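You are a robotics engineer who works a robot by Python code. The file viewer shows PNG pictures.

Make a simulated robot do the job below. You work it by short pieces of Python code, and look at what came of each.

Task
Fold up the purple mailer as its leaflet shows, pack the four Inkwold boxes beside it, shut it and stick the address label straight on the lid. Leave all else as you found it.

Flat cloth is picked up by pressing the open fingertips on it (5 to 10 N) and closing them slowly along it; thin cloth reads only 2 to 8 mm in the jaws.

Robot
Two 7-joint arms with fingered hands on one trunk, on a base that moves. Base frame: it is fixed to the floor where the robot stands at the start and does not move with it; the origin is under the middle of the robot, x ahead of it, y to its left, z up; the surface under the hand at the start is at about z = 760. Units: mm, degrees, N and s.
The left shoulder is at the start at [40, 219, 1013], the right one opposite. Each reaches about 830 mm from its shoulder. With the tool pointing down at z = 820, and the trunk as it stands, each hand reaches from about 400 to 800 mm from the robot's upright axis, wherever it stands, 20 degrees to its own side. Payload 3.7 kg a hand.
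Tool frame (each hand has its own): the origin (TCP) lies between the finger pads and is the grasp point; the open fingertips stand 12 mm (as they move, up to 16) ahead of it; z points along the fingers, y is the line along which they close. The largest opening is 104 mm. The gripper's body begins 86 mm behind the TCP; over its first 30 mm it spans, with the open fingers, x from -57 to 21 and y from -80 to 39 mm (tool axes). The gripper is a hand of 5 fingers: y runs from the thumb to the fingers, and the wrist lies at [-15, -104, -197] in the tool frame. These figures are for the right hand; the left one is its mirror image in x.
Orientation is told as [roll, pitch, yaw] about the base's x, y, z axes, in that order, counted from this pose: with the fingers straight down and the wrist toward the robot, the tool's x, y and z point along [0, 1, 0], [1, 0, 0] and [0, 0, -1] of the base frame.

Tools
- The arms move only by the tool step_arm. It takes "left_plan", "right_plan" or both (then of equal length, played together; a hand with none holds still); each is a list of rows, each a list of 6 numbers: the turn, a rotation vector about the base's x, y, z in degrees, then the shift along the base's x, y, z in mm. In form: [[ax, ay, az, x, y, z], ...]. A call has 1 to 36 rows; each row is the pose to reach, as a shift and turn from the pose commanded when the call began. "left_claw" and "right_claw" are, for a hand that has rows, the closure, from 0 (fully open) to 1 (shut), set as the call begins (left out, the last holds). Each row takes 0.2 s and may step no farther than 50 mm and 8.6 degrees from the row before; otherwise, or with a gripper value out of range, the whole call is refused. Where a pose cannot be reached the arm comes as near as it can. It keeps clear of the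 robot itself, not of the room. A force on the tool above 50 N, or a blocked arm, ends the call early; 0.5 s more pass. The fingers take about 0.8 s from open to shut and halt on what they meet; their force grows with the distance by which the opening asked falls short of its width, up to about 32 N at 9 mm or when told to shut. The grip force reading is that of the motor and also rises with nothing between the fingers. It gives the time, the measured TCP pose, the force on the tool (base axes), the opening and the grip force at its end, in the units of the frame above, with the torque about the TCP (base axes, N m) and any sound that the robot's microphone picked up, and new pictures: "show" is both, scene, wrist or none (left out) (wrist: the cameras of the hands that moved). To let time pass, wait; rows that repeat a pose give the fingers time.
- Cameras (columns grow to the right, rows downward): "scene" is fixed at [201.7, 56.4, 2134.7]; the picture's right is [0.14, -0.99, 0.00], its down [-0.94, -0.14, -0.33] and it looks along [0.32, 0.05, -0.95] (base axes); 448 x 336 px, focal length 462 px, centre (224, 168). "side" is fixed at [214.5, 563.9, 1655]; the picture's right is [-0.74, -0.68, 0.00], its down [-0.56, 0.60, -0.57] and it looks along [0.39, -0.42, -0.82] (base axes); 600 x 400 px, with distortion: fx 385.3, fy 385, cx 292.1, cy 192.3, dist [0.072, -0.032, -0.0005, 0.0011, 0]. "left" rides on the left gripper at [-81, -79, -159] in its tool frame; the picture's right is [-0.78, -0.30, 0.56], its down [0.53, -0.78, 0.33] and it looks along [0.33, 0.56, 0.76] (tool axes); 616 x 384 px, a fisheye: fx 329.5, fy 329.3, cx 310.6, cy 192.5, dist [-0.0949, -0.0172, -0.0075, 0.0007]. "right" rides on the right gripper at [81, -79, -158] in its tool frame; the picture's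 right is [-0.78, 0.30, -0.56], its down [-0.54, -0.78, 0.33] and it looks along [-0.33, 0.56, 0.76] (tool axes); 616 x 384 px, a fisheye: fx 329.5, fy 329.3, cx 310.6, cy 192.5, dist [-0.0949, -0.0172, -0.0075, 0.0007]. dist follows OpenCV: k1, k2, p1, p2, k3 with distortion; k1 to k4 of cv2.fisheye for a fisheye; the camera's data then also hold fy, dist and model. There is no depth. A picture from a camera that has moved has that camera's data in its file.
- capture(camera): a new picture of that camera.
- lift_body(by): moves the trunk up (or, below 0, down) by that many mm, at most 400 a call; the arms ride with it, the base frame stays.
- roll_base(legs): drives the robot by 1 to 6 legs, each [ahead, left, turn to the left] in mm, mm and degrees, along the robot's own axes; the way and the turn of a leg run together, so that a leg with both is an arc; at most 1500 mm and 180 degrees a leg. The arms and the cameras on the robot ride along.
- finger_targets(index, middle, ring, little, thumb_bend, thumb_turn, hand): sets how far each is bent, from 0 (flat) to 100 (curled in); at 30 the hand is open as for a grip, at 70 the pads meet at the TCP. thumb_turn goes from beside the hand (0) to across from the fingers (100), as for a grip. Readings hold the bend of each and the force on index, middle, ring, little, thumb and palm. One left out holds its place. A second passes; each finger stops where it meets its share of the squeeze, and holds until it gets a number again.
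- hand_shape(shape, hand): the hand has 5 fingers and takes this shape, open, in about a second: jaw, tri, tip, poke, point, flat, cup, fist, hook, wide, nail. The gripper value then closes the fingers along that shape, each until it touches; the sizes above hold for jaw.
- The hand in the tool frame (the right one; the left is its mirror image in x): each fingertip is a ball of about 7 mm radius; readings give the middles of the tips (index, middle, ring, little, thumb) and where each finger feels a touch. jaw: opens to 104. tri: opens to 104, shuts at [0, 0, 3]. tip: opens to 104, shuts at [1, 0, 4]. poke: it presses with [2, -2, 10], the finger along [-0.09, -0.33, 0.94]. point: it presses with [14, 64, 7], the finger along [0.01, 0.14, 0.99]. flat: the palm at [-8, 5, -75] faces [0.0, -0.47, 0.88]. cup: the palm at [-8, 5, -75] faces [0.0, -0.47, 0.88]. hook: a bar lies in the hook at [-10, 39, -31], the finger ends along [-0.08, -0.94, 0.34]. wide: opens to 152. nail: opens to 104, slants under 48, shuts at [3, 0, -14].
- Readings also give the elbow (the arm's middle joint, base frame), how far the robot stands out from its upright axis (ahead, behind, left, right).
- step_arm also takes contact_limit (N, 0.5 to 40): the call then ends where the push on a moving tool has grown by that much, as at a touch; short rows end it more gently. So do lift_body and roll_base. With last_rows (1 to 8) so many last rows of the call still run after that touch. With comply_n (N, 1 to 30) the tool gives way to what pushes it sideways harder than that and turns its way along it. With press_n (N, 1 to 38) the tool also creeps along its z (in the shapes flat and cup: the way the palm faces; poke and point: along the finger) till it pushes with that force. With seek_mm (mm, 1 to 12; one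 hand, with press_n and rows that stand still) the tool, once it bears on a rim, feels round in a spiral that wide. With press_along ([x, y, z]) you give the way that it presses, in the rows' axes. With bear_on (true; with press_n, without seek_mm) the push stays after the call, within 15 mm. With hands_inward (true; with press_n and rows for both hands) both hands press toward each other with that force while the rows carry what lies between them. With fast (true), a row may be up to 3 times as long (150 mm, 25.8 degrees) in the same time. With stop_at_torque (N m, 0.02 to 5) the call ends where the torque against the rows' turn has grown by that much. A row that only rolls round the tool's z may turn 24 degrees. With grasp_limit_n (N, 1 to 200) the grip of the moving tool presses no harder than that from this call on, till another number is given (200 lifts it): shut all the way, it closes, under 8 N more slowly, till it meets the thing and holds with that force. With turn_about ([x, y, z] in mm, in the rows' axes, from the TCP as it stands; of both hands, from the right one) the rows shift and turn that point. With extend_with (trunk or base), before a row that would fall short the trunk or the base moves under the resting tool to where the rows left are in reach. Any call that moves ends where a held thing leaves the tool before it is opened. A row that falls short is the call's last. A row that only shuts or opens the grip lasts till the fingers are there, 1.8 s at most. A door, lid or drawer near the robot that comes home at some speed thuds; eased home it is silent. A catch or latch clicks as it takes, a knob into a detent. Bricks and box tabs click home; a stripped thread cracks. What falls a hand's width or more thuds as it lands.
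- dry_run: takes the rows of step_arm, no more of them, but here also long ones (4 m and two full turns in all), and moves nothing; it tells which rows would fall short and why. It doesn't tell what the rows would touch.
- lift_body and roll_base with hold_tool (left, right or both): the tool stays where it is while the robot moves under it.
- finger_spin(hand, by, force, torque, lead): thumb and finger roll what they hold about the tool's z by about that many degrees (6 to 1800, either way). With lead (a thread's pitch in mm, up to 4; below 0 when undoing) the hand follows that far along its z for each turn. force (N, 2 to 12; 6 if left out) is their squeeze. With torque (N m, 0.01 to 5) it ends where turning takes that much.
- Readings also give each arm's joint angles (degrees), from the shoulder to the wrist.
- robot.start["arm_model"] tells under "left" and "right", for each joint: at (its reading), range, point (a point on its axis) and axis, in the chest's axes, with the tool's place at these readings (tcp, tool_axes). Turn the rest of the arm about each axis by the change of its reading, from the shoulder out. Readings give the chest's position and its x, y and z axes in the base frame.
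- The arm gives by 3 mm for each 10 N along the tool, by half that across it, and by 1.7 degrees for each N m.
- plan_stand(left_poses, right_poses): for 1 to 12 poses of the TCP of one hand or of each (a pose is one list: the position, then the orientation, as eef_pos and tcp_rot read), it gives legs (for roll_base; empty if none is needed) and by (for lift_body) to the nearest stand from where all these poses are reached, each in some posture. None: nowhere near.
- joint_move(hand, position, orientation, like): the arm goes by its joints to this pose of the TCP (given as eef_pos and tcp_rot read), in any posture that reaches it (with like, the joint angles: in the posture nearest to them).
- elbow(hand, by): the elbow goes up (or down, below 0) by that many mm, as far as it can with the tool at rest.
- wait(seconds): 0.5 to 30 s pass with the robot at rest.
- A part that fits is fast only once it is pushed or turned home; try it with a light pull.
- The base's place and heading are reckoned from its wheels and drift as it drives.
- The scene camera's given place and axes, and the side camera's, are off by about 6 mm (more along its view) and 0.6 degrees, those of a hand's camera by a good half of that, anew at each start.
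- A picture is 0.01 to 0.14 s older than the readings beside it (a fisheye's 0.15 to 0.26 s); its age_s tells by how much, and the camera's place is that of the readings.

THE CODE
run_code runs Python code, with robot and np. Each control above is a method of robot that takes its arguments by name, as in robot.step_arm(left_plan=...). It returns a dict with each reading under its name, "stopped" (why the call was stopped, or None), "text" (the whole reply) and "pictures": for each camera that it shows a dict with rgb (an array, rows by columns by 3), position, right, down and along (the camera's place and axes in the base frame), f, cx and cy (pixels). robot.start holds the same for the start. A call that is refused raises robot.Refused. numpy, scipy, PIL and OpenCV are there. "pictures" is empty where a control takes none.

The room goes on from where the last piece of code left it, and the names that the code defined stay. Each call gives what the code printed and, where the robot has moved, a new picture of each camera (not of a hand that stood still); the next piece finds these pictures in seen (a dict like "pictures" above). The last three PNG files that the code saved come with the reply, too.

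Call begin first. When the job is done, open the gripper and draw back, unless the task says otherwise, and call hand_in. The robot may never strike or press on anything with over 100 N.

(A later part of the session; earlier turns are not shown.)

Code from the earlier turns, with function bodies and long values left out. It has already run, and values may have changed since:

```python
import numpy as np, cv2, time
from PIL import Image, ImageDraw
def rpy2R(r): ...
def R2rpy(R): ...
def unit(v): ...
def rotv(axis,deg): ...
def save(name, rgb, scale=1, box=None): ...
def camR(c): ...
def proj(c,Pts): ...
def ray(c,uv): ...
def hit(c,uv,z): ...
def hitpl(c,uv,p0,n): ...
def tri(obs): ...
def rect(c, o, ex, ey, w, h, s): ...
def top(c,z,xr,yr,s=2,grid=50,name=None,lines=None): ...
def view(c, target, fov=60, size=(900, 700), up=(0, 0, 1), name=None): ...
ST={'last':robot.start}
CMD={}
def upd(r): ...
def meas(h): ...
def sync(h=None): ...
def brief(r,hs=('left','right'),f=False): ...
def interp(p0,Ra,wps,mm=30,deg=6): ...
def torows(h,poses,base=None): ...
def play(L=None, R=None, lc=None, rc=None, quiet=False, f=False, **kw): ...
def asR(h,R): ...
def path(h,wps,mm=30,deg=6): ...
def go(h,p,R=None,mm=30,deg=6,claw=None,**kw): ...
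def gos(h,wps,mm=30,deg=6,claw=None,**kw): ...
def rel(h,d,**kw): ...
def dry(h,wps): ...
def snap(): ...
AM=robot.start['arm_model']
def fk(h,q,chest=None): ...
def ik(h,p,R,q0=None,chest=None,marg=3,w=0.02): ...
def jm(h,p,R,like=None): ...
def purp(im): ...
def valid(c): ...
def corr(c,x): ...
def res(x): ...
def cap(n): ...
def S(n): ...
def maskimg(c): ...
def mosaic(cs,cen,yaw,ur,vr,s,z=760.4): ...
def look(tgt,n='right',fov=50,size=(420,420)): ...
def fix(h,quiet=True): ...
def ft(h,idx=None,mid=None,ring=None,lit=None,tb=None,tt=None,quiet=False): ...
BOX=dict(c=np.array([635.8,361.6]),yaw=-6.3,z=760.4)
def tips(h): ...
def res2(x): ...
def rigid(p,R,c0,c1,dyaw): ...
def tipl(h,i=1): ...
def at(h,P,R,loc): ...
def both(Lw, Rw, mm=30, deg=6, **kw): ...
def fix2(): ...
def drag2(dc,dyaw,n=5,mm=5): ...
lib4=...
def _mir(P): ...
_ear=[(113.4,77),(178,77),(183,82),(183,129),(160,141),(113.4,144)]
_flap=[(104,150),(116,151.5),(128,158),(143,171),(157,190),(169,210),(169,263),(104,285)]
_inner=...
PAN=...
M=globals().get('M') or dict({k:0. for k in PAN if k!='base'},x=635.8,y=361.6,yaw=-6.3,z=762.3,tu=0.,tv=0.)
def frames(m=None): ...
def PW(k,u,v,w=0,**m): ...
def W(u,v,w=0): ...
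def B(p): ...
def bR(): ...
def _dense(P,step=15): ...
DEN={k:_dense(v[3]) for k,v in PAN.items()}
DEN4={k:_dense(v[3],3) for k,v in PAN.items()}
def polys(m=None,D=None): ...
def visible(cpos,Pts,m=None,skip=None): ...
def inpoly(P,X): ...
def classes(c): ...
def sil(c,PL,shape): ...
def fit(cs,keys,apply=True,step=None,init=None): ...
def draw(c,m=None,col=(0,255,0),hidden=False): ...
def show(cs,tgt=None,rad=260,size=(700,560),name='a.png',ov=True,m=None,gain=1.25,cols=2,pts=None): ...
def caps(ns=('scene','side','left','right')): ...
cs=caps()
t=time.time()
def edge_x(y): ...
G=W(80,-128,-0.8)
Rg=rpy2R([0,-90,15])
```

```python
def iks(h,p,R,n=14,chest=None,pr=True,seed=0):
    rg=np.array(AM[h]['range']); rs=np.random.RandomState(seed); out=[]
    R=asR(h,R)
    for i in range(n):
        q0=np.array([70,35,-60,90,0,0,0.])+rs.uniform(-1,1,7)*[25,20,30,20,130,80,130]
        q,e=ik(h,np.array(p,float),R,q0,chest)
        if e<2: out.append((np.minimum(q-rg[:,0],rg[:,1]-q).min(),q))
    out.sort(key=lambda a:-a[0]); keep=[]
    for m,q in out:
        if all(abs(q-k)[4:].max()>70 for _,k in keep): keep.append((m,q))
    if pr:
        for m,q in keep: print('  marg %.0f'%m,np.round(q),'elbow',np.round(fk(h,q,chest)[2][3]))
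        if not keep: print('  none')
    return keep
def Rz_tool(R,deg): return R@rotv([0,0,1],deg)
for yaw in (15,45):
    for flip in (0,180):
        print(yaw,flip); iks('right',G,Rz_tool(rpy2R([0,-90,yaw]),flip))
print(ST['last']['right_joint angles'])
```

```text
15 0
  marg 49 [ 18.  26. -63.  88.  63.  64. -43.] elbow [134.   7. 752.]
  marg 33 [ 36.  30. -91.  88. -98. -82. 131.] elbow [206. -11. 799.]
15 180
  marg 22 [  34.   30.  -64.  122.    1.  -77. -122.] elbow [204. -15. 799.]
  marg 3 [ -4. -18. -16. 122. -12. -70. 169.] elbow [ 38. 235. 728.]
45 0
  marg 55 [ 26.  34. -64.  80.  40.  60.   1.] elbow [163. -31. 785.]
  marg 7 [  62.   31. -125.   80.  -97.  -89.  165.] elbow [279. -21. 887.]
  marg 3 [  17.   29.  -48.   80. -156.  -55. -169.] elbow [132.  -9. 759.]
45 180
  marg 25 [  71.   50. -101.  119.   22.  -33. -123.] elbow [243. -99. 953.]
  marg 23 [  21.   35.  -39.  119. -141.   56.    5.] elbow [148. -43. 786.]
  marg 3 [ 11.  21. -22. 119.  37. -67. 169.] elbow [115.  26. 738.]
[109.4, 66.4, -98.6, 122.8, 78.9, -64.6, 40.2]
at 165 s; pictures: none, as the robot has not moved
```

```python
lib5=r'''
MCP=np.array([[4,28,-72],[-11,30,-72],[-28,27,-74],[-43,22,-79.]])
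def hand_spheres(h,tp=None):
    sg=np.array([1,1,1.]) if h=='right' else np.array([-1,1,1.])
    tp=np.array(ST['last'][h+'_fingertips'] if tp is None else tp,float)*sg
    Sx=[]
    def cap_(a,b,r0,r1,n,nm):
        for s in np.linspace(0,1,n): Sx.append((np.array(a)*(1-s)+np.array(b)*s,r0*(1-s)+r1*s,nm))
    for x in (3,-17,-38): cap_((x,-35,-120),(x,22,-76),20,14,4,'palm')
    cap_((-15,-55,-135),(-15,-80,-165),36,38,2,'flange'); Sx.append((np.array([-15,-104,-197.]),50,'wrist'))
    cap_((20,-85,-170),(86,-87,-170),10,24,3,'cam')
    for i in range(4):
        a=MCP[i]; b=tp[i]; d=np.linalg.norm(b-a); L1,L2=46,39
        if i==3: L1,L2=40,34
        e=(b-a)/d; n=unit(np.cross(e,[1,0,0.]));
        if d<L1+L2:
            x=(d*d+L1*L1-L2*L2)/(2*d); k=a+e*x+n*np.sqrt(max(L1*L1-x*x,0))
        else: k=a+(b-a)*.55
        cap_(a,k,10,9,4,'f%d'%i); cap_(k+(b-k)*.25,b,8.5,7,4,'f%d'%i); Sx[-1]=(b,7,'tip%d'%i)
    a=np.array([8,-22,-92.]); b=tp[4]; d=np.linalg.norm(b-a); e=(b-a)/d
    n=np.array([.3,-1,0.]); n=unit(n-e*(n@e)); L1,L2=52,56
    if d<L1+L2:
        x=(d*d+L1*L1-L2*L2)/(2*d); k=a+e*x+n*np.sqrt(max(L1*L1-x*x,0))
    else: k=a+(b-a)*.5
    cap_(a,k,16,12,4,'th'); cap_(k+(b-k)*.2,b,10,7.5,5,'th'); Sx[-1]=(b,7.5,'tip4')
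    return np.array([s[0] for s in Sx])*sg,np.array([s[1] for s in Sx]),[s[2] for s in Sx]
def body(h,p,R,q=None,tp=None):
    C,r,nm=hand_spheres(h,tp); C=C@R.T+p
    if q is not None:
        pts=fk(h,q)[2]
        ex=[pts[3]+(pts[5]-pts[3])*s for s in np.linspace(0,1,7)]+[pts[1]+(pts[3]-pts[1])*s for s in (.5,.75)]
        C=np.vstack([C,ex]); r=np.r_[r,[58,48,42,40,40,40,48,50,52]]; nm=nm+['fore']*7+['upper']*2
    return C,r,nm
def dbox(C,cen,half,R=np.eye(3)):
    q=abs((C-np.array(cen))@R)-np.array(half); return np.linalg.norm(np.maximum(q,0),axis=1)+np.minimum(q.max(1),0)
def dpoly(P,X):
    P=np.array(P,float); d=np.full(len(X),1e9)
    for a,b in zip(P,np.roll(P,-1,0)):
        s=np.clip(((X-a)@(b-a))/max((b-a)@(b-a),1e-9),0,1); d=np.minimum(d,np.linalg.norm(X-a-s[:,None]*(b-a),axis=1))
    return np.where(inpoly(P,X),0,d)
RT=rotv([0,0,1],3.84)
OBST={'table':(np.array([500.5,475.6,760.8-40])+RT@[310,300,0],[310,1200,40],RT),
      'disp':([648,-107,795],[68,62,37],rotv([0,0,1],12)),
      'leaflet':([866,-180,885],[6,222,152],RT@rotv([0,1,0],32.5)),
      'wall':(np.array([500.5,475.6,1000])+RT@[730,0,0],[100,3000,1000],RT)}
def clear(h,p,R,q=None,m=None,tp=None,skip=(),other=None,panels=True):
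    C,r,nm=body(h,p,R,q,tp); out={}
    def put(k,d):
        d=d-r
        for n,x in zip(nm,d):
            if (k,n) in skip or (k,n[:3]) in skip or k in skip: continue
            if k not in out or x<out[k][0]: out[k]=(x,n)
    for k,(c,hf,Rb) in OBST.items(): put(k,dbox(C,c,hf,Rb))
    if panels:
        Fm=frames(m)
        for k in PAN:
            Rk,t=Fm[k]; X=(C-t)@Rk; put(k,np.hypot(dpoly(PAN[k][3],X[:,:2]),X[:,2]+.75)-.75)
    if other is not None:
        C2,r2,_=other; put('other',(np.linalg.norm(C[:,None]-C2[None],axis=2)-r2).min(1))
    return out
def curbody(h): return body(h,*meas(h),ST['last'][h+'_joint angles'])
def OT(h): return 'left' if h=='right' else 'right'
def check(h,poses,ms=None,lim=15,tp=None,skip=(),other='cur',q0=None,panels=True):
    q=np.array(ST['last'][h+'_joint angles'] if q0 is None else q0,float); rg=np.array(AM[h]['range']); worst={}; mg=(1e9,)
    ob=curbody(OT(h)) if isinstance(other,str) else other; emax=0
    for i,(p,R) in enumerate(poses):
        q,e=ik(h,p,R,q); emax=max(emax,e); a=np.minimum(q-rg[:,0],rg[:,1]-q)
        if a.min()<mg[0]: mg=(round(a.min()),'J%d'%(a.argmin()+1),i)
        for k,(d,n) in clear(h,p,R,q,None if ms is None else ms[i],tp,skip,ob,panels).items():
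            if k not in worst or d<worst[k][0]: worst[k]=(d,n,i)
    print(h,'n=%d ikerr %.0f'%(len(poses),emax),mg,np.round(q),' '.join('%s:%.0f(%s@%d)'%(k,*v) for k,v in worst.items() if v[0]<lim))
    return q
def checkj(h,q1,lim=40):
    q0=np.array(ST['last'][h+'_joint angles']); worst={}; ob=curbody(OT(h))
    for i,s in enumerate(np.linspace(0,1,25)):
        q=q0+(np.array(q1)-q0)*s; p,R,_,_=fk(h,q)
        for k,(d,n) in clear(h,p,R,q,other=ob).items():
            if k not in worst or d<worst[k][0]: worst[k]=(d,n,i)
    print('joint path',' '.join('%s:%.0f(%s@%d)'%(k,*v) for k,v in worst.items() if v[0]<lim))
    return min(v[0] for v in worst.values())
'''
open('lib5.py','w').write(lib5); exec(lib5)
r=go('right',CMD['right'][0],claw=0.4,quiet=True); r=upd(robot.wait(seconds=1)); print(r['right_fingertips'])
Rg=rpy2R([0,-90,35]); G=W(75,-128,-0.8)
pre=G-Rg[:,2]*90
q1,e=ik('right',pre,Rg,[26,34,-64,80,40,60,1]); print(q1,e)
checkj('right',q1)
check('right',interp(pre,Rg,[(G,Rg),(G+[-75,-15,0],rpy2R([0,-90,45]))]),q0=q1)
```

```text
[[7.7, 38.2, 3.8], [-9.6, 38.2, 3.8], [-24.7, -7.0, -56.5], [-37.1, -7.8, -61.8], [0.4, -39.7, 3.2]]
[  9.7  43.1 -59.1  97.   45.8  62.2 -15.5] 0.006358789873922414
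joint path table:25(tip4@15) F:-6(tip4@17) eFR:10(th@17)
right n=6 ikerr 0 (50, 'J4', 5) [ 16.  41. -65.  94.  41.  61.  -7.] table:11(tip4@2) F:2(f2@2) eFR:-4(f3@2)
at 168 s; pictures: scene, right, side
```

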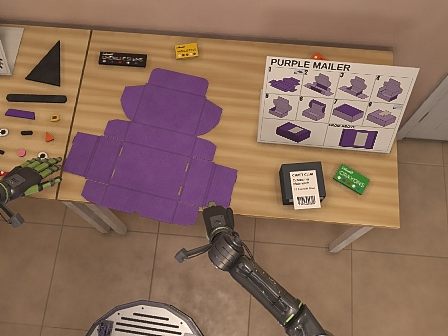

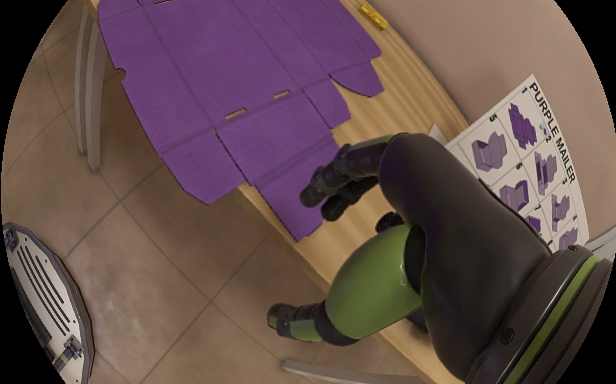

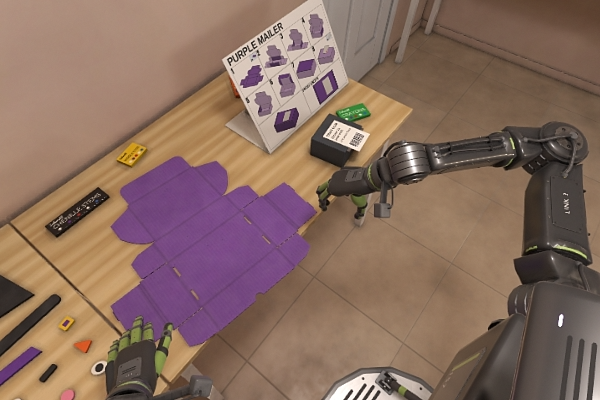

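```python
r=upd(robot.hand_shape(shape='jaw',hand='right'))
r=go('right',[400,60,900],[0,0,20],quiet=True)
Rg=rpy2R([0,-90,25]); G=W(70,-129,-0.8)
stg=np.array([370,120,790.])
q1,e=ik('right',stg,Rg,[10,43,-59,97,45,62,-15]); print(q1,e)
if checkj('right',q1,80)>35:
    r=jm('right',stg,Rg,like=q1)
    check('right',path('right',[(G-Rg[:,2]*70,Rg),(G,Rg),(G+[-75,-15,0],rpy2R([0,-90,35]))]))
```

```text
[ -3.5  62.7 -53.8 107.5  55.4  75.7 -20.2] 0.004675425593158046
joint path table:63(tip4@14) eFR:28(tip4@15) SR:73(tip4@14) tR:75(tip4@14) iR:74(tip4@14)
at 171 s; pictures: scene, right, side
```

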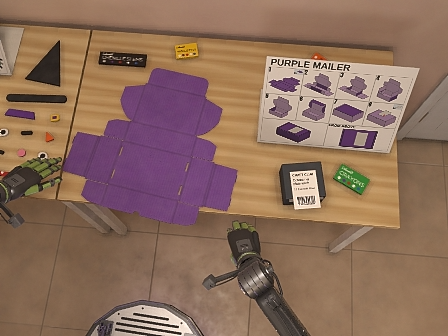

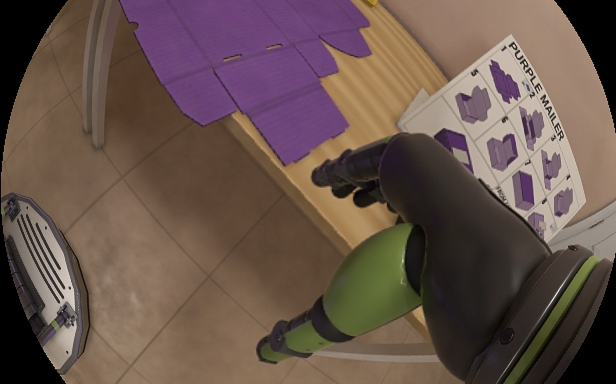

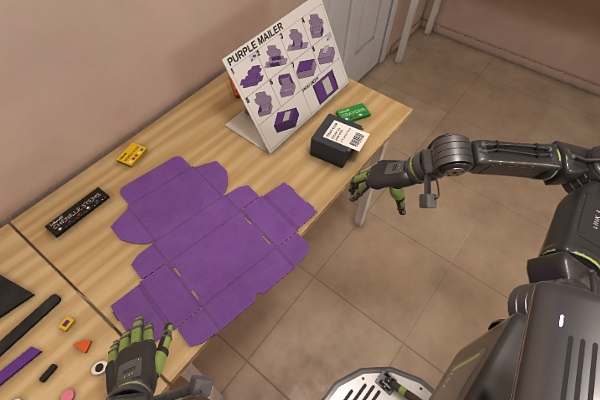

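```python
best=None
for stg in ([330,100,790],[370,60,880],[400,100,920],[330,60,850]):
    q1,e=ik('right',np.array(stg,float),Rg,[10,43,-59,97,45,62,-15]); print(stg,q1,round(e)); c=checkj('right',q1,100)
    if e<1 and (best is None or c>best[0]): best=(c,stg,q1)
print(best)
if best[0]>55:
    r=jm('right',best[1],Rg,like=best[2])
    check('right',path('right',[([370,150,765],Rg),(G-Rg[:,2]*70,Rg),(G,Rg),(G+[-75,-15,0],rpy2R([0,-90,35]))]))
```

```text
[330, 100, 790] [ -7.4  68.4 -57.4 109.6  55.1  83.9 -21.5] 0
joint path table:79(tip4@13) F:99(tip0@13) eFR:52(tip4@14) SR:88(tip2@12) tR:88(tip2@12) iR:88(tip4@12)
[370, 60, 880] [  3.4  84.7 -59.5 119.4  67.8  82.2 -17.5] 0
joint path eFR:94(tip4@14)
[400, 100, 920] [  7.3  81.5 -53.  126.2  73.8  70.2 -23.7] 0
joint path eFR:95(tip4@15)
[330, 60, 850] [ -2.   83.4 -63.3 117.8  62.6  89.4 -20. ] 0
joint path eFR:90(tip4@13)
(np.float64(94.94915400335753), [400, 100, 920], array([  7.3,  81.5, -53. , 126.2,  73.8,  70.2, -23.7]))
code23:8: UserWarning: Gimbal lock detected. Setting third angle to zero since it is not possible to uniquely determine all angles.
  r=jm('right',best[1],Rg,like=best[2])
Traceback (most recent call last):
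  File "code23", line 8, in <module>
    r=jm('right',best[1],Rg,like=best[2])
Refused: it found no way there; nothing moved
at 171 s; pictures: scene, side
```

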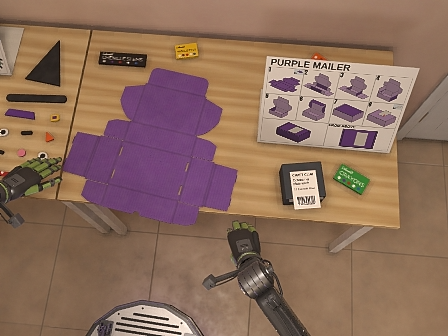

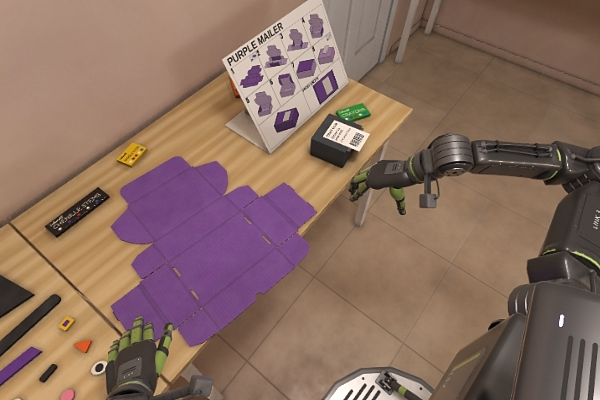

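```python
import warnings; warnings.filterwarnings('ignore')
for stg in ([330,60,800],[330,100,790]):
    q1,e=ik('right',np.array(stg,float),Rg,[10,43,-59,97,45,62,-15])
    if checkj('right',q1,100)>45:
        try:
            r=jm('right',stg,Rg,like=q1); break
        except robot.Refused as ex: print(ex)
check('right',path('right',[([370,150,765],Rg),(G-Rg[:,2]*70,Rg),(G,Rg),(G+[-75,-15,0],rpy2R([0,-90,35]))]))
```

```text
joint path table:78(tip4@13) eFR:73(tip4@14) SR:93(tip1@12) tR:93(tip1@12) iR:84(tip4@13)
it found no way there; nothing moved
joint path table:79(tip4@13) F:99(tip0@13) eFR:52(tip4@14) SR:88(tip2@12) tR:88(tip2@12) iR:88(tip4@12)
it found no way there; nothing moved
right n=27 ikerr 12 (3, 'J4', 3) [  58.   34. -130.   97.  -94.  -98.  143.] table:11(tip4@23)
at 171 s; pictures: scene, side
```

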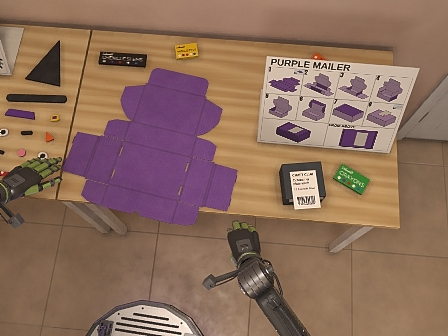

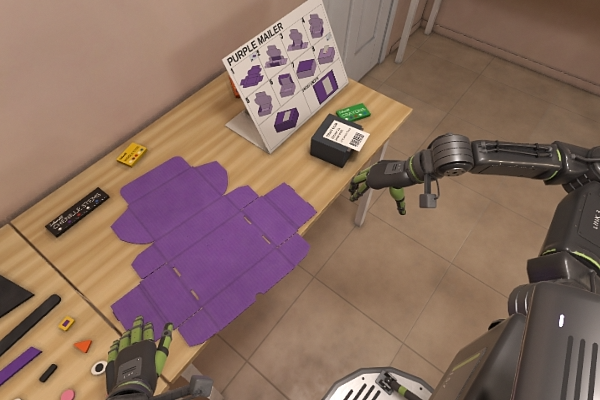

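```python
def jpath(h,q1,n=30):
    q0=np.array(ST['last'][h+'_joint angles']); off=CMD[h][0]-fk(h,q0)[0]
    return [(fk(h,q0+(np.array(q1)-q0)*s)[0]+off*(1-s),fk(h,q0+(np.array(q1)-q0)*s)[1]) for s in np.linspace(0,1,n+1)[1:]]
def dryp(h,ps):
    k=int(np.ceil(len(ps)/36)); ps=ps[k-1::k] if k>1 else ps
    r=robot.dry_run(**{h+'_plan':torows(h,ps)}); print(r['text'].split('\n')[0]); return 'every row' in r['text']
q1,e=ik('right',np.array([370,60,880.]),Rg,[10,43,-59,97,45,62,-15])
ps=jpath('right',q1,26); print(np.array([p for p,R in ps])[::3])
ps2=ps+interp(*ps[-1],[([370,150,765],Rg),(G-Rg[:,2]*70,Rg),(G,Rg),(G+[-75,-15,0],rpy2R([0,-90,35]))],80,20)
dryp('right',ps2)
```

```text
[[409.3  70.8 893.3]
 [432.4 100.  877.3]
 [448.5 122.3 866.9]
 [457.4 136.3 861.5]
 [458.9 141.1 860.1]
 [452.6 136.4 861.9]
 [438.  122.6 865.9]
 [414.7 100.4 871.4]
 [382.7  71.1 877.7]]
every row is in reach
at 171 s; pictures: scene, side
```

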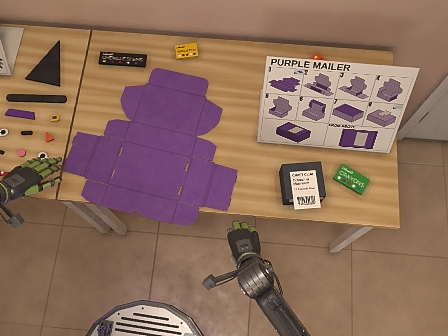

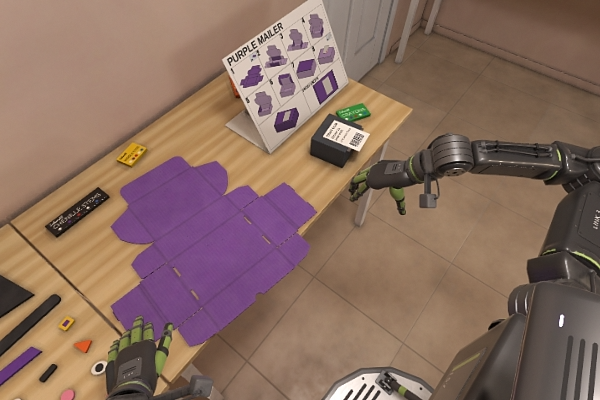

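```python
r=play(R=ps,f=True)
r=gos('right',[([370,150,765],Rg),(G-Rg[:,2]*70,Rg)],quiet=True); r=fix('right'); brief(r,['right'],True)
print(B(tips('right')))
```

```text
t=176.5 stop=None
  R p=[366.5  58.3 876.3] rpy=[ 11.6 -89.   13.4] F=[0.4 0.2 0.8] w=102.8 g=0.1
    ff=[0.1 0.1 0.  0.  0.  0. ] bend=[31. 30. 30. 31. 30. 97.] q=[  60.7   86.7 -119.6  120.7   70.4   85.9  -18.6]
  >> right joints allow a turn about the tool's z of: [70.0, -160.0]
t=179.6 stop=None
  R p=[427.8 273.4 761.5] rpy=[-60.2 -89.9  85.2] F=[0.5 1.  0.5] w=102.8 g=0.1
    ff=[0.1 0.  0.  0.1 0.  0. ] bend=[31. 30. 30. 31. 30. 97.] q=[  45.6   39.  -110.6   99.1   81.6   90.   -44.7]
  >> right joints allow a turn about the tool's z of: [150.0, -110.0]
[[  98.5 -187.9   55.5]
 [ 113.  -179.4   57.2]
 [ 129.  -173.4   57.8]
 [ 151.9 -182.8   56.1]
 [ 104.7 -185.9  -61. ]]
at 180 s; pictures: scene, right, side
```

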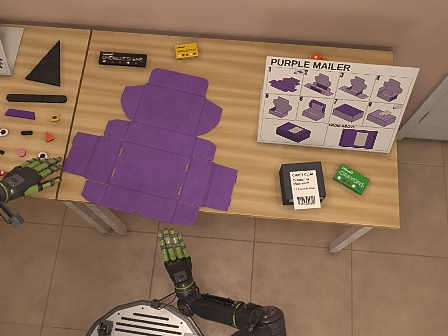

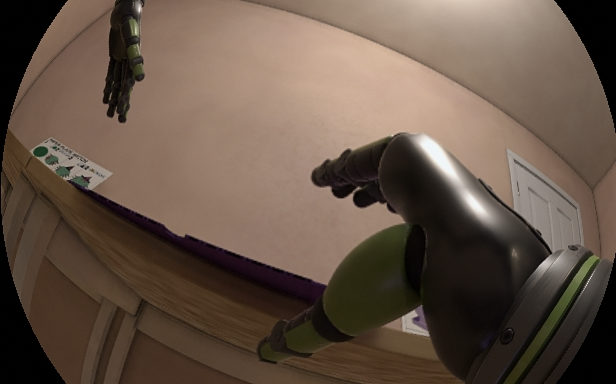

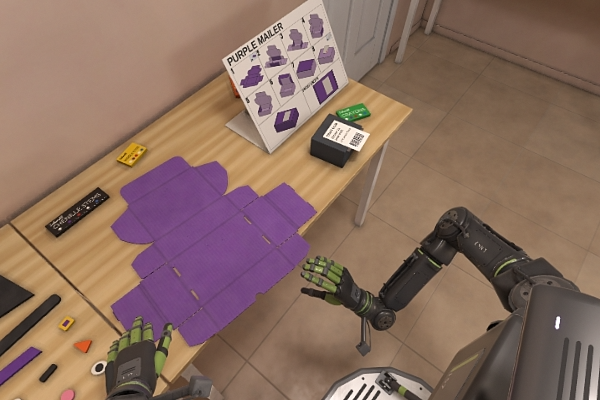

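```python
ft('right',55,55,25,25,55,100)
r=go('right',G,Rg,mm=8,contact_limit=4,grasp_limit_n=15)
ft('right',76,76,None,None,76,100); brief(ST['last'],['right'],True); print(ST['last'].get('right_touch')); print(B(tips('right')))
```

```text
right [43.0, 55.0, 25.0, 28.0, 51.0, 100.0] [[6.3, 40.7, 7.2], [-10.1, 26.3, 4.0], [-29.1, 67.9, -1.6], [-44.1, 57.8, -19.5], [0.1, -28.4, 2.8]] [0.0, 0.0, 0.1, 0.0, 0.0, 0.0] None
t=184.7 stop=None
  R p=[491.1 302.2 759.8] rpy=[-54.3 -89.8  79.4] F=[-0.9  0.   0.5] w=47.3 g=0.2
  >> right joints allow a turn about the tool's z of: [150.0, -110.0]
right [67.0, 70.0, 25.0, 26.0, 76.0, 100.0] [[6.8, 12.7, 2.2], [-11.9, 12.0, -0.3], [-29.1, 67.9, -1.6], [-43.6, 60.4, -20.4], [2.2, -1.2, 1.1]] [4.9, 6.2, 0.1, 0.0, 11.4, 0.1] None
t=186.0 stop=None
  R p=[490.9 302.3 759.7] rpy=[-65.  -89.7  90. ] F=[0.2 0.2 0. ] w=0.0 g=10.6
    ff=[ 4.9  6.2  0.1  0.  11.4  0.1] bend=[ 67.  70.  25.  26.  76. 100.] q=[  48.8   31.6 -107.    88.3   86.6   85.3  -39.7]
[[6.7, 8.0, 3.3], [-11.8, 6.7, -0.2], None, None, [1.4, 4.3, 0.9]]
[[  63.1 -130.4   10.1]
 [  80.4 -122.9    9.5]
 [  95.6 -115.2   65.4]
 [ 117.7 -123.8   58.1]
 [  67.7 -129.    -3.8]]
at 186 s; pictures: scene, right, side
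```

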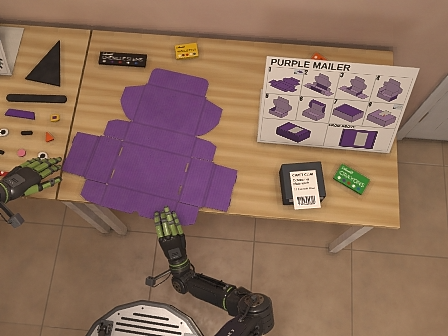

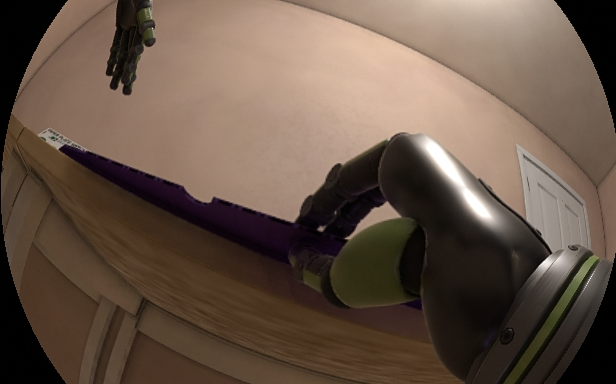

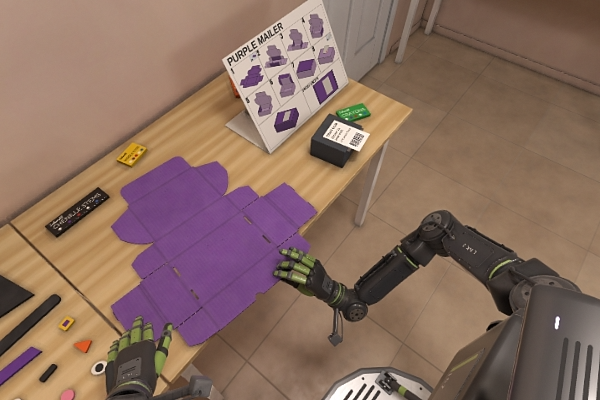

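```python
def mc(): return np.array([M['x'],M['y'],0])
p0,Ra=CMD['right']; c0=mc()
wps=[rigid(p0,Ra,c0,c0+[-40,-15,0],0),rigid(p0,Ra,c0,np.array([553,335,0]),9.8)]
r=gos('right',wps,mm=5,deg=1,f=True)
M.update(x=553,y=335,yaw=3.8)
cs=caps(('scene','side','left')); fit(cs,['x','y','yaw'])
```

```text
t=190.2 stop=None
  R p=[429.1 255.9 761.4] rpy=[-82.2 -89.4 117.4] F=[ 0.6 -0.1  0.8] w=0.0 g=10.4
    ff=[ 4.8  5.8  0.   0.  10.8  0.1] bend=[ 67.  70.  25.  26.  79. 100.] q=[  49.6   43.8 -113.3   97.    76.    86.7  -31.3]
  >> right joints allow a turn about the tool's z of: [140.0, -300.0]
fit {'x': 557, 'y': 330.5, 'yaw': 0.8} 22590
at 190 s; pictures: scene, right, side
```

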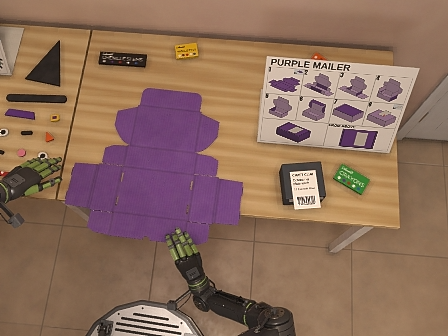

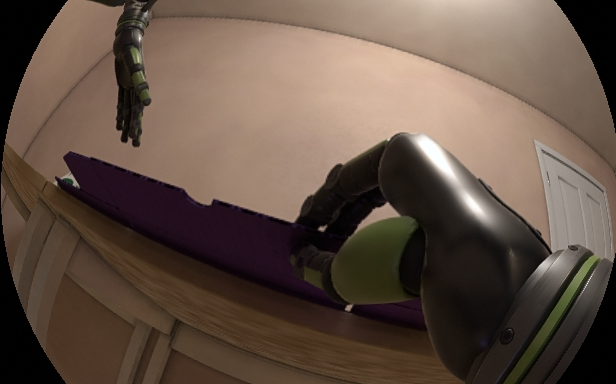

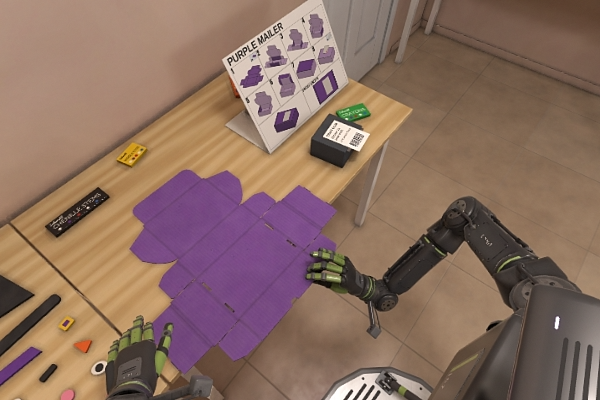

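```python
p0,Ra=CMD['right']
r=gos('right',[rigid(p0,Ra,mc(),np.array([552,335,0]),3.6)],mm=3,deg=.6,quiet=True)
M.update(x=552,y=335,yaw=3.8)
cs=caps(('scene','side','left')); fit(cs,['x','y','yaw'])
def about(pose,P,axis,deg):
    Rr=rotv(axis,deg); return (Rr@(pose[0]-P)+P,Rr@pose[1])
EP=np.array([edge_x(335),335,760.8]); EU=RT@[0,-1,0]
hold0=CMD['right']
r=play(R=[about(hold0,EP,EU,a) for a in np.linspace(1,10,10)],f=True)
cs=caps(); 
M.update(tu=5,z=765); fit(cs[:3],['tu','z','B','lid','F'])
show(cs[1:3],W(0,100,0),rad=300)
```

```text
fit {'x': 555.5, 'y': 327.5, 'yaw': 2.1} 23030
t=194.3 stop=None
  R p=[430.4 252.3 745.5] rpy=[-143.8  -80.  -177.5] F=[-1.2 -0.4  2.7] w=0.0 g=10.9
    ff=[ 5.4  6.7  0.   0.  10.7  0.1] bend=[ 67.  70.  25.  26.  79. 100.] q=[  48.1   38.5 -113.7   82.6   67.9   95.3  -25.2]
  >> right joints allow a turn about the tool's z of: [310.0, -350.0]
fit {'tu': 4.4, 'z': 759, 'B': 0.0, 'lid': -1.5, 'F': 0.5} 23225
at 194 s; pictures: scene, right, side, a.png
```

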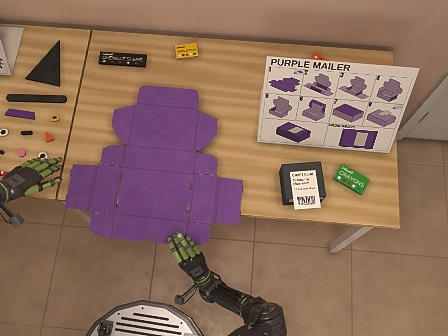

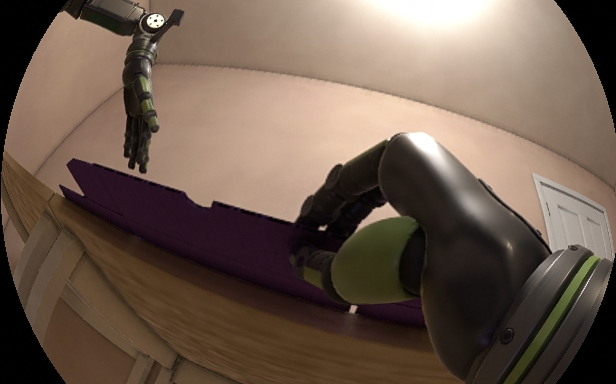

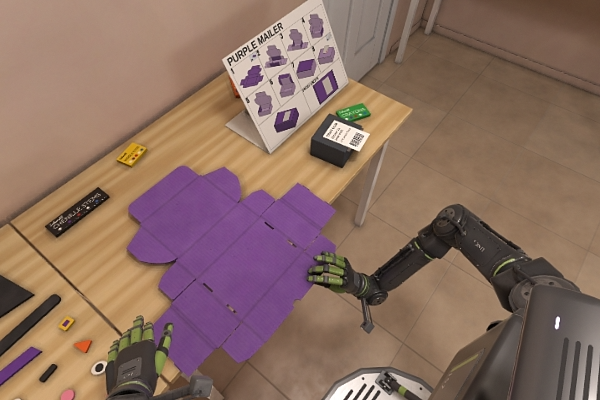

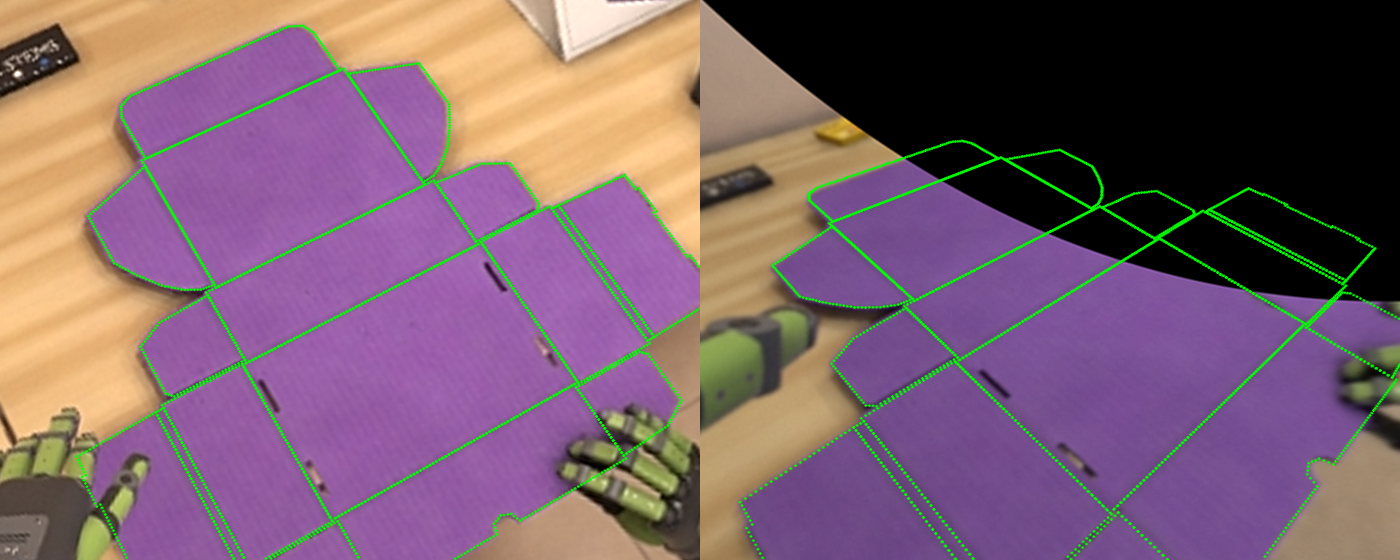

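```python
r=go('left',[480,680,900],[0,0,-50],quiet=True)
want=CMD['right']; m0=meas('right')
r=upd(robot.roll_base(legs=[[110,0,0]],hold_tool='right')); sync(); brief(r,f=True); print(r['robot x, y, heading'], meas('right')[0]-m0[0])
```

```text
t=198.4 stop=None
  L p=[587.8 680.  895.4] rpy=[ -0.4   0.6 -49.8] F=[ 0.3  0.  -0.5] w=43.2 g=0.0
    ff=[0.  0.1 0.  0.1 0.  0. ] bend=[11.  3. 10. 10. 73.  6.] q=[ 71.   70.  -52.1  96.8 101.1 -77.4 -24.4]
  R p=[430.7 253.8 744.5] rpy=[-143.5  -80.1 -177.9] F=[ 0.9 -0.8  1.8] w=0.0 g=11.3
    ff=[ 5.5  6.2  0.1  0.  10.2  0. ] bend=[ 67.  70.  25.  26.  79. 100.] q=[  41.1   44.1 -118.4   97.    59.    98.5  -39.8]
[108.7, 352.2, -0.5] [ 0.3  1.3 -1.3]
at 198 s; pictures: scene, left, side
```

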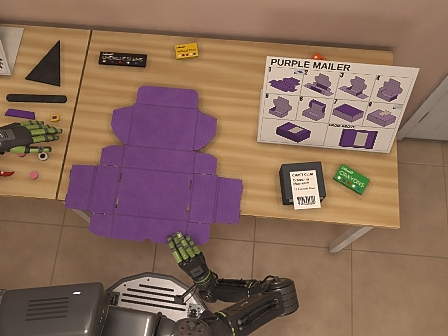

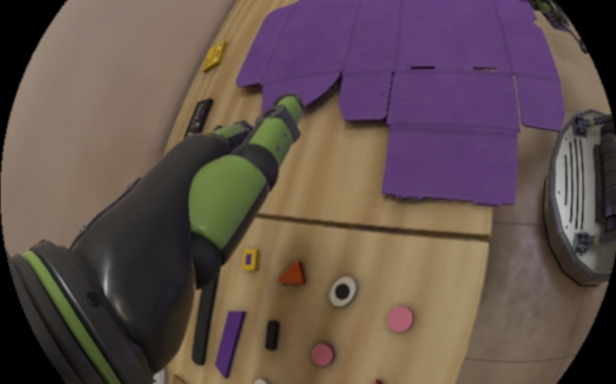

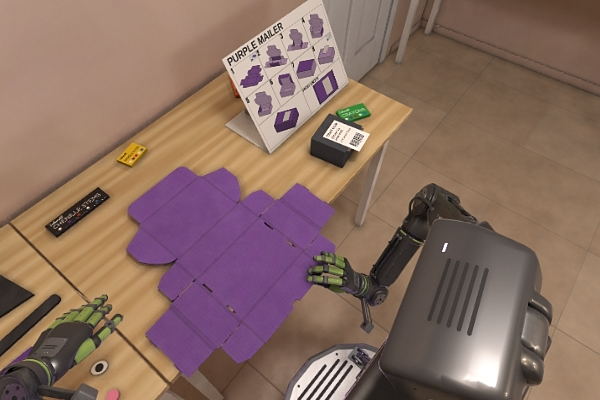

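```python
h1=CMD['right']
r=play(R=[about(h1,EP,EU,a) for a in np.linspace(1,6,6)],quiet=True)
ft('left',0,3,0,10,quiet=True); ft('left',0,3,0,10)
RL=rpy2R([0,-12,-72])
wps=[at('left',W(-215,215,70),RL,tipl('left',0)),at('left',W(-205,215,25),RL,tipl('left',0))]
ps=path('left',wps); check('left',ps+interp(*ps[-1],[at('left',W(-145,228,10),RL,tipl('left',0))]),lim=30)
if dryp('left',ps+interp(*ps[-1],[at('left',W(-145,228,10),RL,tipl('left',0))])):
    r=play(L=ps,quiet=True); fix('left'); brief(ST['last'],f=True)
cs=caps(); M.update(tu=9,z=768); fit(cs[:3],['x','y','yaw','tu','z','B','lid','F'])
show(cs[1:3],W(-120,180,20),rad=170)
```

```text
left [0.0, 3.0, 1.0, 10.0, 70.0, 0.0] [[-10.8, 96.0, -25.7], [11.1, 102.8, -16.2], [32.9, 97.1, -24.6], [52.3, 69.6, -30.0], [-39.6, 55.4, -46.8]] [0.1, 0.0, 0.0, 0.0, 0.1, 0.1] None
left n=12 ikerr 0 (10, 'J4', 11) [ 74.  18. -53.  12. 106. -77. -90.] table:-3(tip1@11) fL:-7(f1@11)
every row is in reach
t=205.9 stop=None
  L p=[746.4 627.4 742.4] rpy=[  0.  -12.  -71.9] F=[-0.6  0.8 -0.3] w=38.8 g=0.0
    ff=[0.  0.  0.  0.1 0.  0. ] bend=[ 0.  3.  1. 10. 70.  0.] q=[ 72.   27.6 -49.8  21.5 104.4 -81.2 -88. ]
  R p=[430.3 252.9 737.2] rpy=[-143.4  -74.3 -177.9] F=[-0.9 -1.2  1.7] w=0.0 g=11.1
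    ff=[ 5.7  6.2  0.1  0.  10.4  0.1] bend=[ 67.  70.  25.  26.  79. 100.] q=[  37.5   41.8 -113.3   90.    54.   100.6  -38.7]
  >> left joints allow a turn about the tool's z of: [0.0, -180.0]
fit {'x': 553.0, 'y': 332.5, 'yaw': 2.9, 'tu': 9.6, 'z': 763.5, 'B': 0.0, 'lid': 0.5, 'F': 0.5} 20397
at 206 s; pictures: scene, right, left, side, a.png
```

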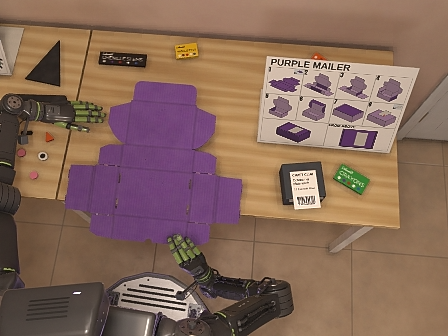

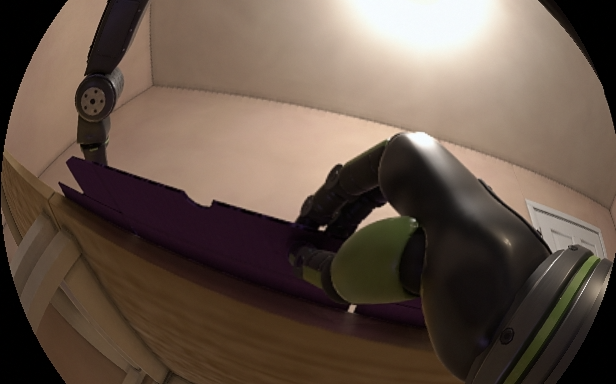

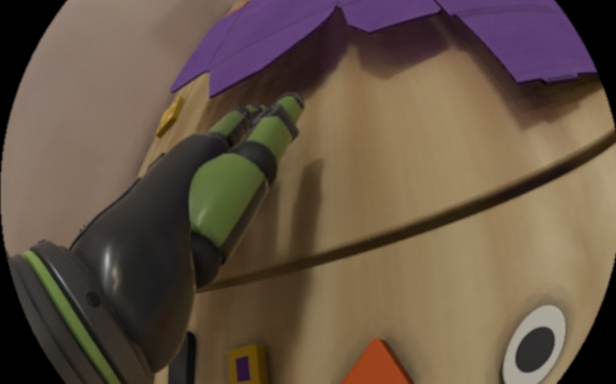

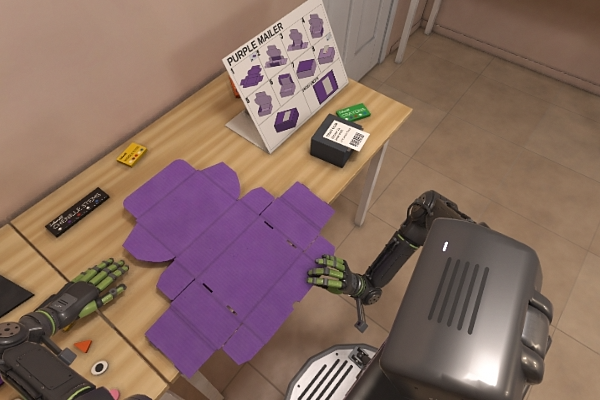

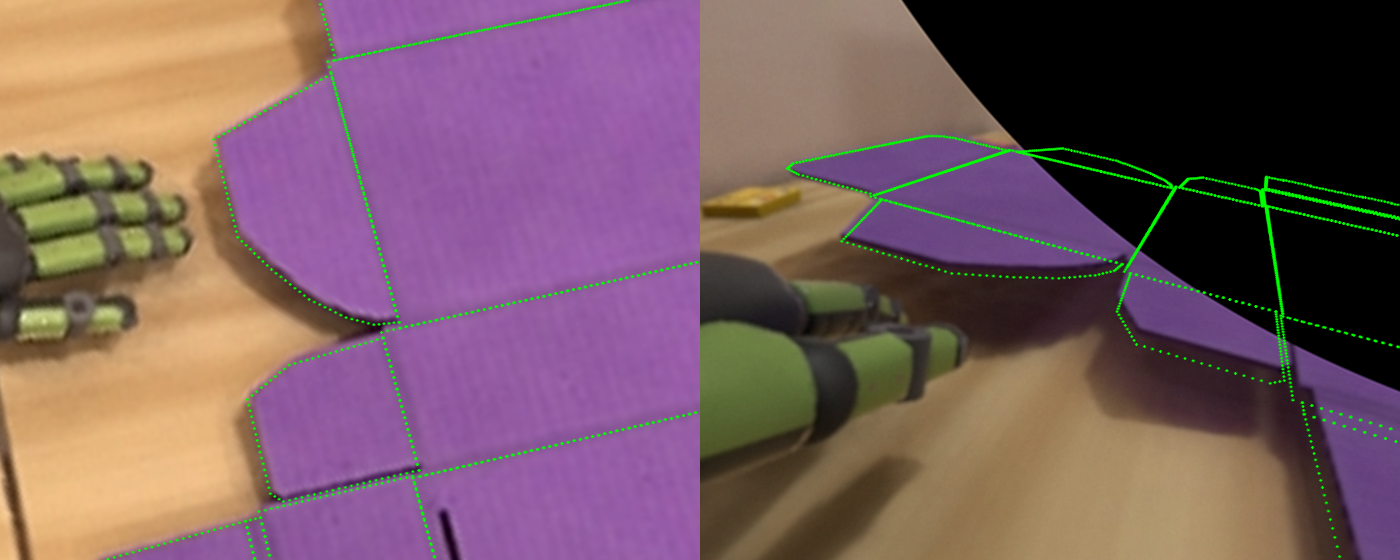

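```python
RL=rpy2R([0,-12,-68])
r=go('left',*at('left',W(-141,218,20),RL,tipl('left',0)),mm=8,contact_limit=3,f=True)
print(B(tips('left')))
ft('right',45,45,None,None,45,100); ft('right',40,40,30,30,40,100)
r=go('right',CMD['right'][0]-CMD['right'][1][:,2]*45+[0,-30,0],mm=10,f=True)
cs=caps(); fit(cs[:3],['x','y','yaw','tu','z','tv','B','fL'])
show(cs[1:3],W(-120,180,20),rad=170)
```

```text
t=208.7 stop=None
  L p=[739.6 572.5 736.5] rpy=[ -0.1 -12.  -68.3] F=[ 0.4 -0.1 -0.9] w=38.5 g=0.4
    ff=[0.3 0.  0.1 0.  0.  0.1] bend=[ 0.  3.  1. 10. 70.  0.] q=[ 64.8  32.6 -52.9  45.6 104.7 -69.4 -70.5]
  >> left joints allow a turn about the tool's z of: [10.0, -180.0]
[[-141.3  216.2   18.7]
 [-141.8  240.4   11.4]
 [-155.8  258.7   18.4]
 [-188.6  268.    17.9]
 [-175.4  175.4   31.6]]
right [45.0, 45.0, 25.0, 26.0, 44.0, 99.0] [[6.4, 39.3, 3.7], [-10.6, 40.3, 4.0], [-29.1, 67.9, -1.6], [-43.6, 60.4, -20.4], [-0.4, -41.1, 2.5]] [0.0, 0.1, 0.0, 0.0, 0.0, 0.1] None
right [40.0, 40.0, 30.0, 30.0, 39.0, 99.0] [[6.5, 45.4, 3.5], [-10.8, 46.0, 3.4], [-28.1, 59.9, 0.0], [-43.1, 57.8, -20.2], [0.5, -46.6, 3.0]] [0.0, 0.0, 0.0, 0.0, 0.0, 0.0] None
t=214.2 stop=None
  R p=[397.6 195.1 726.7] rpy=[-143.7  -73.9 -177.8] F=[-0.5  0.   0.4] w=77.9 g=0.0
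    ff=[0.  0.  0.  0.  0.1 0. ] bend=[40. 40. 30. 32. 39. 99.] q=[  29.4   49.5 -107.3   88.7   46.8  104.9  -33.7]
  >> right joints allow a turn about the tool's z of: [200.0, -130.0]
fit {'x': 561.0, 'y': 321.5, 'yaw': -3.6, 'tu': -0.6, 'z': 761.0, 'tv': -0.1, 'B': 0.0, 'fL': 2.0} 18756
at 214 s; pictures: scene, right, left, side, a.png
```

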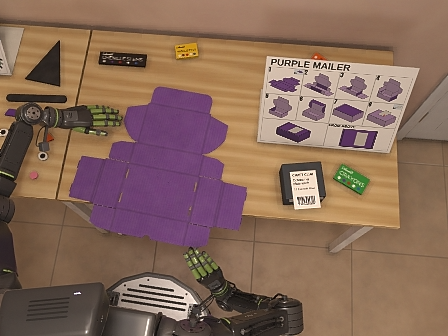

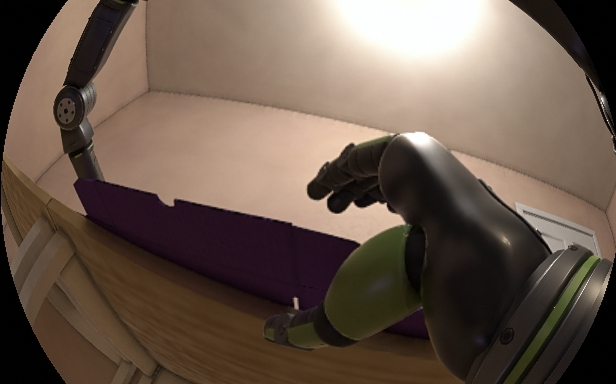

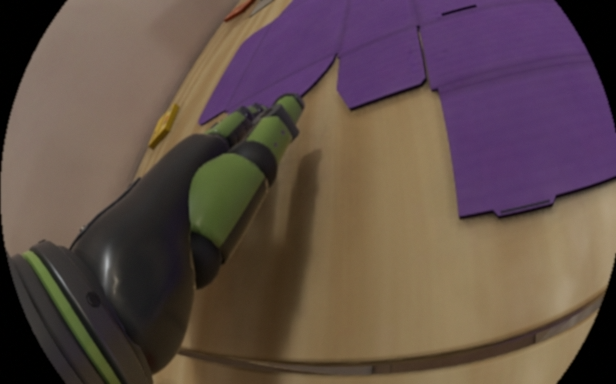

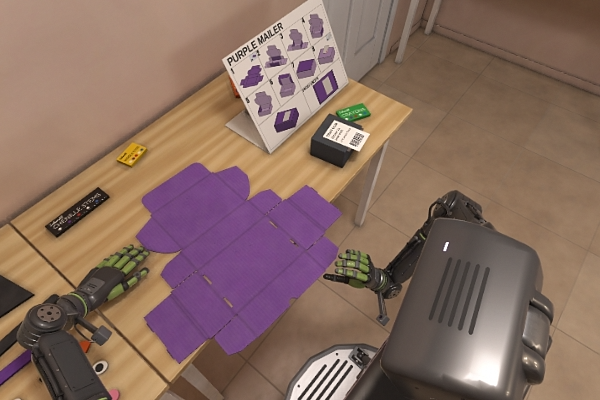

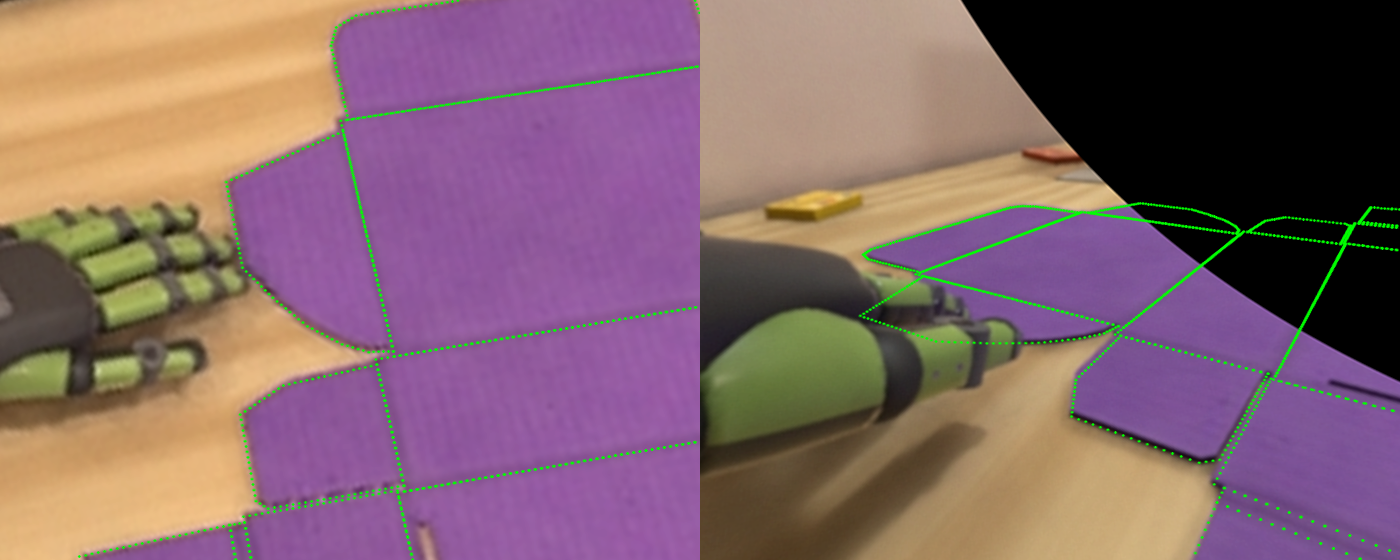

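```python
r=rel('left',[-25,60,45],quiet=True)
M.update(tu=0,tv=0,z=762.3,B=0,fL=0,F=0,lid=0)
cs=caps(); fit(cs[:3],['x','y','yaw'])
Rg=rpy2R([0,-90,25]); G=W(60,-120,-0.8)+[0,0,-3.5]
wps=[(G-Rg[:,2]*60,Rg),(G,Rg)]
check('right',path('right',wps))
r=gos('right',wps[:1],mm=15,quiet=True); fix('right')
ft('right',55,55,25,25,55,100,quiet=True)
r=go('right',G,Rg,mm=8,contact_limit=4,grasp_limit_n=25)
ft('right',80,80,None,None,80,100)
p0,Ra=CMD['right']
r=gos('right',[rigid(p0,Ra,mc(),np.array([550,335,0]),3.8-M['yaw']+1)],mm=3,deg=.6,f=True)
M.update(x=550,y=335,yaw=3.8); cs=caps(); fit(cs[:3],['x','y','yaw'])
```

```text
fit {'x': 560.5, 'y': 321.5, 'yaw': -3.6} 17845
right n=6 ikerr 0 (14, 'J6', 0) [  28.   44. -103.  108.   67.   89.  -52.] 
t=221.0 stop=None
  R p=[437.6 268.4 758.5] rpy=[-111.1  -89.9  136.2] F=[ 0.4 -0.3 -0.5] w=38.9 g=0.0
  >> right joints allow a turn about the tool's z of: [130.0, -100.0]
right [71.0, 71.0, 25.0, 26.0, 74.0, 100.0] [[6.6, 10.2, -0.1], [-12.2, 10.8, -1.2], [-28.1, 67.2, -2.1], [-45.7, 59.9, -21.3], [1.1, -2.1, 1.1]] [9.7, 9.7, 0.1, 0.0, 19.7, 0.0] None
t=225.3 stop=None
  R p=[434.5 266.9 756.7] rpy=[ 144.8  -89.7 -111.6] F=[-1.1  0.4  0.2] w=0.0 g=19.4
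    ff=[ 8.2 11.6  0.   0.  19.1  0. ] bend=[ 71.  71.  25.  26.  74. 100.] q=[  29.7   48.2 -103.5  107.8   62.8   85.3  -42.8]
  >> right joints allow a turn about the tool's z of: [130.0, -110.0]
fit {'x': 556, 'y': 320, 'yaw': -2.2} 18186
at 225 s; pictures: scene, right, left, side
```

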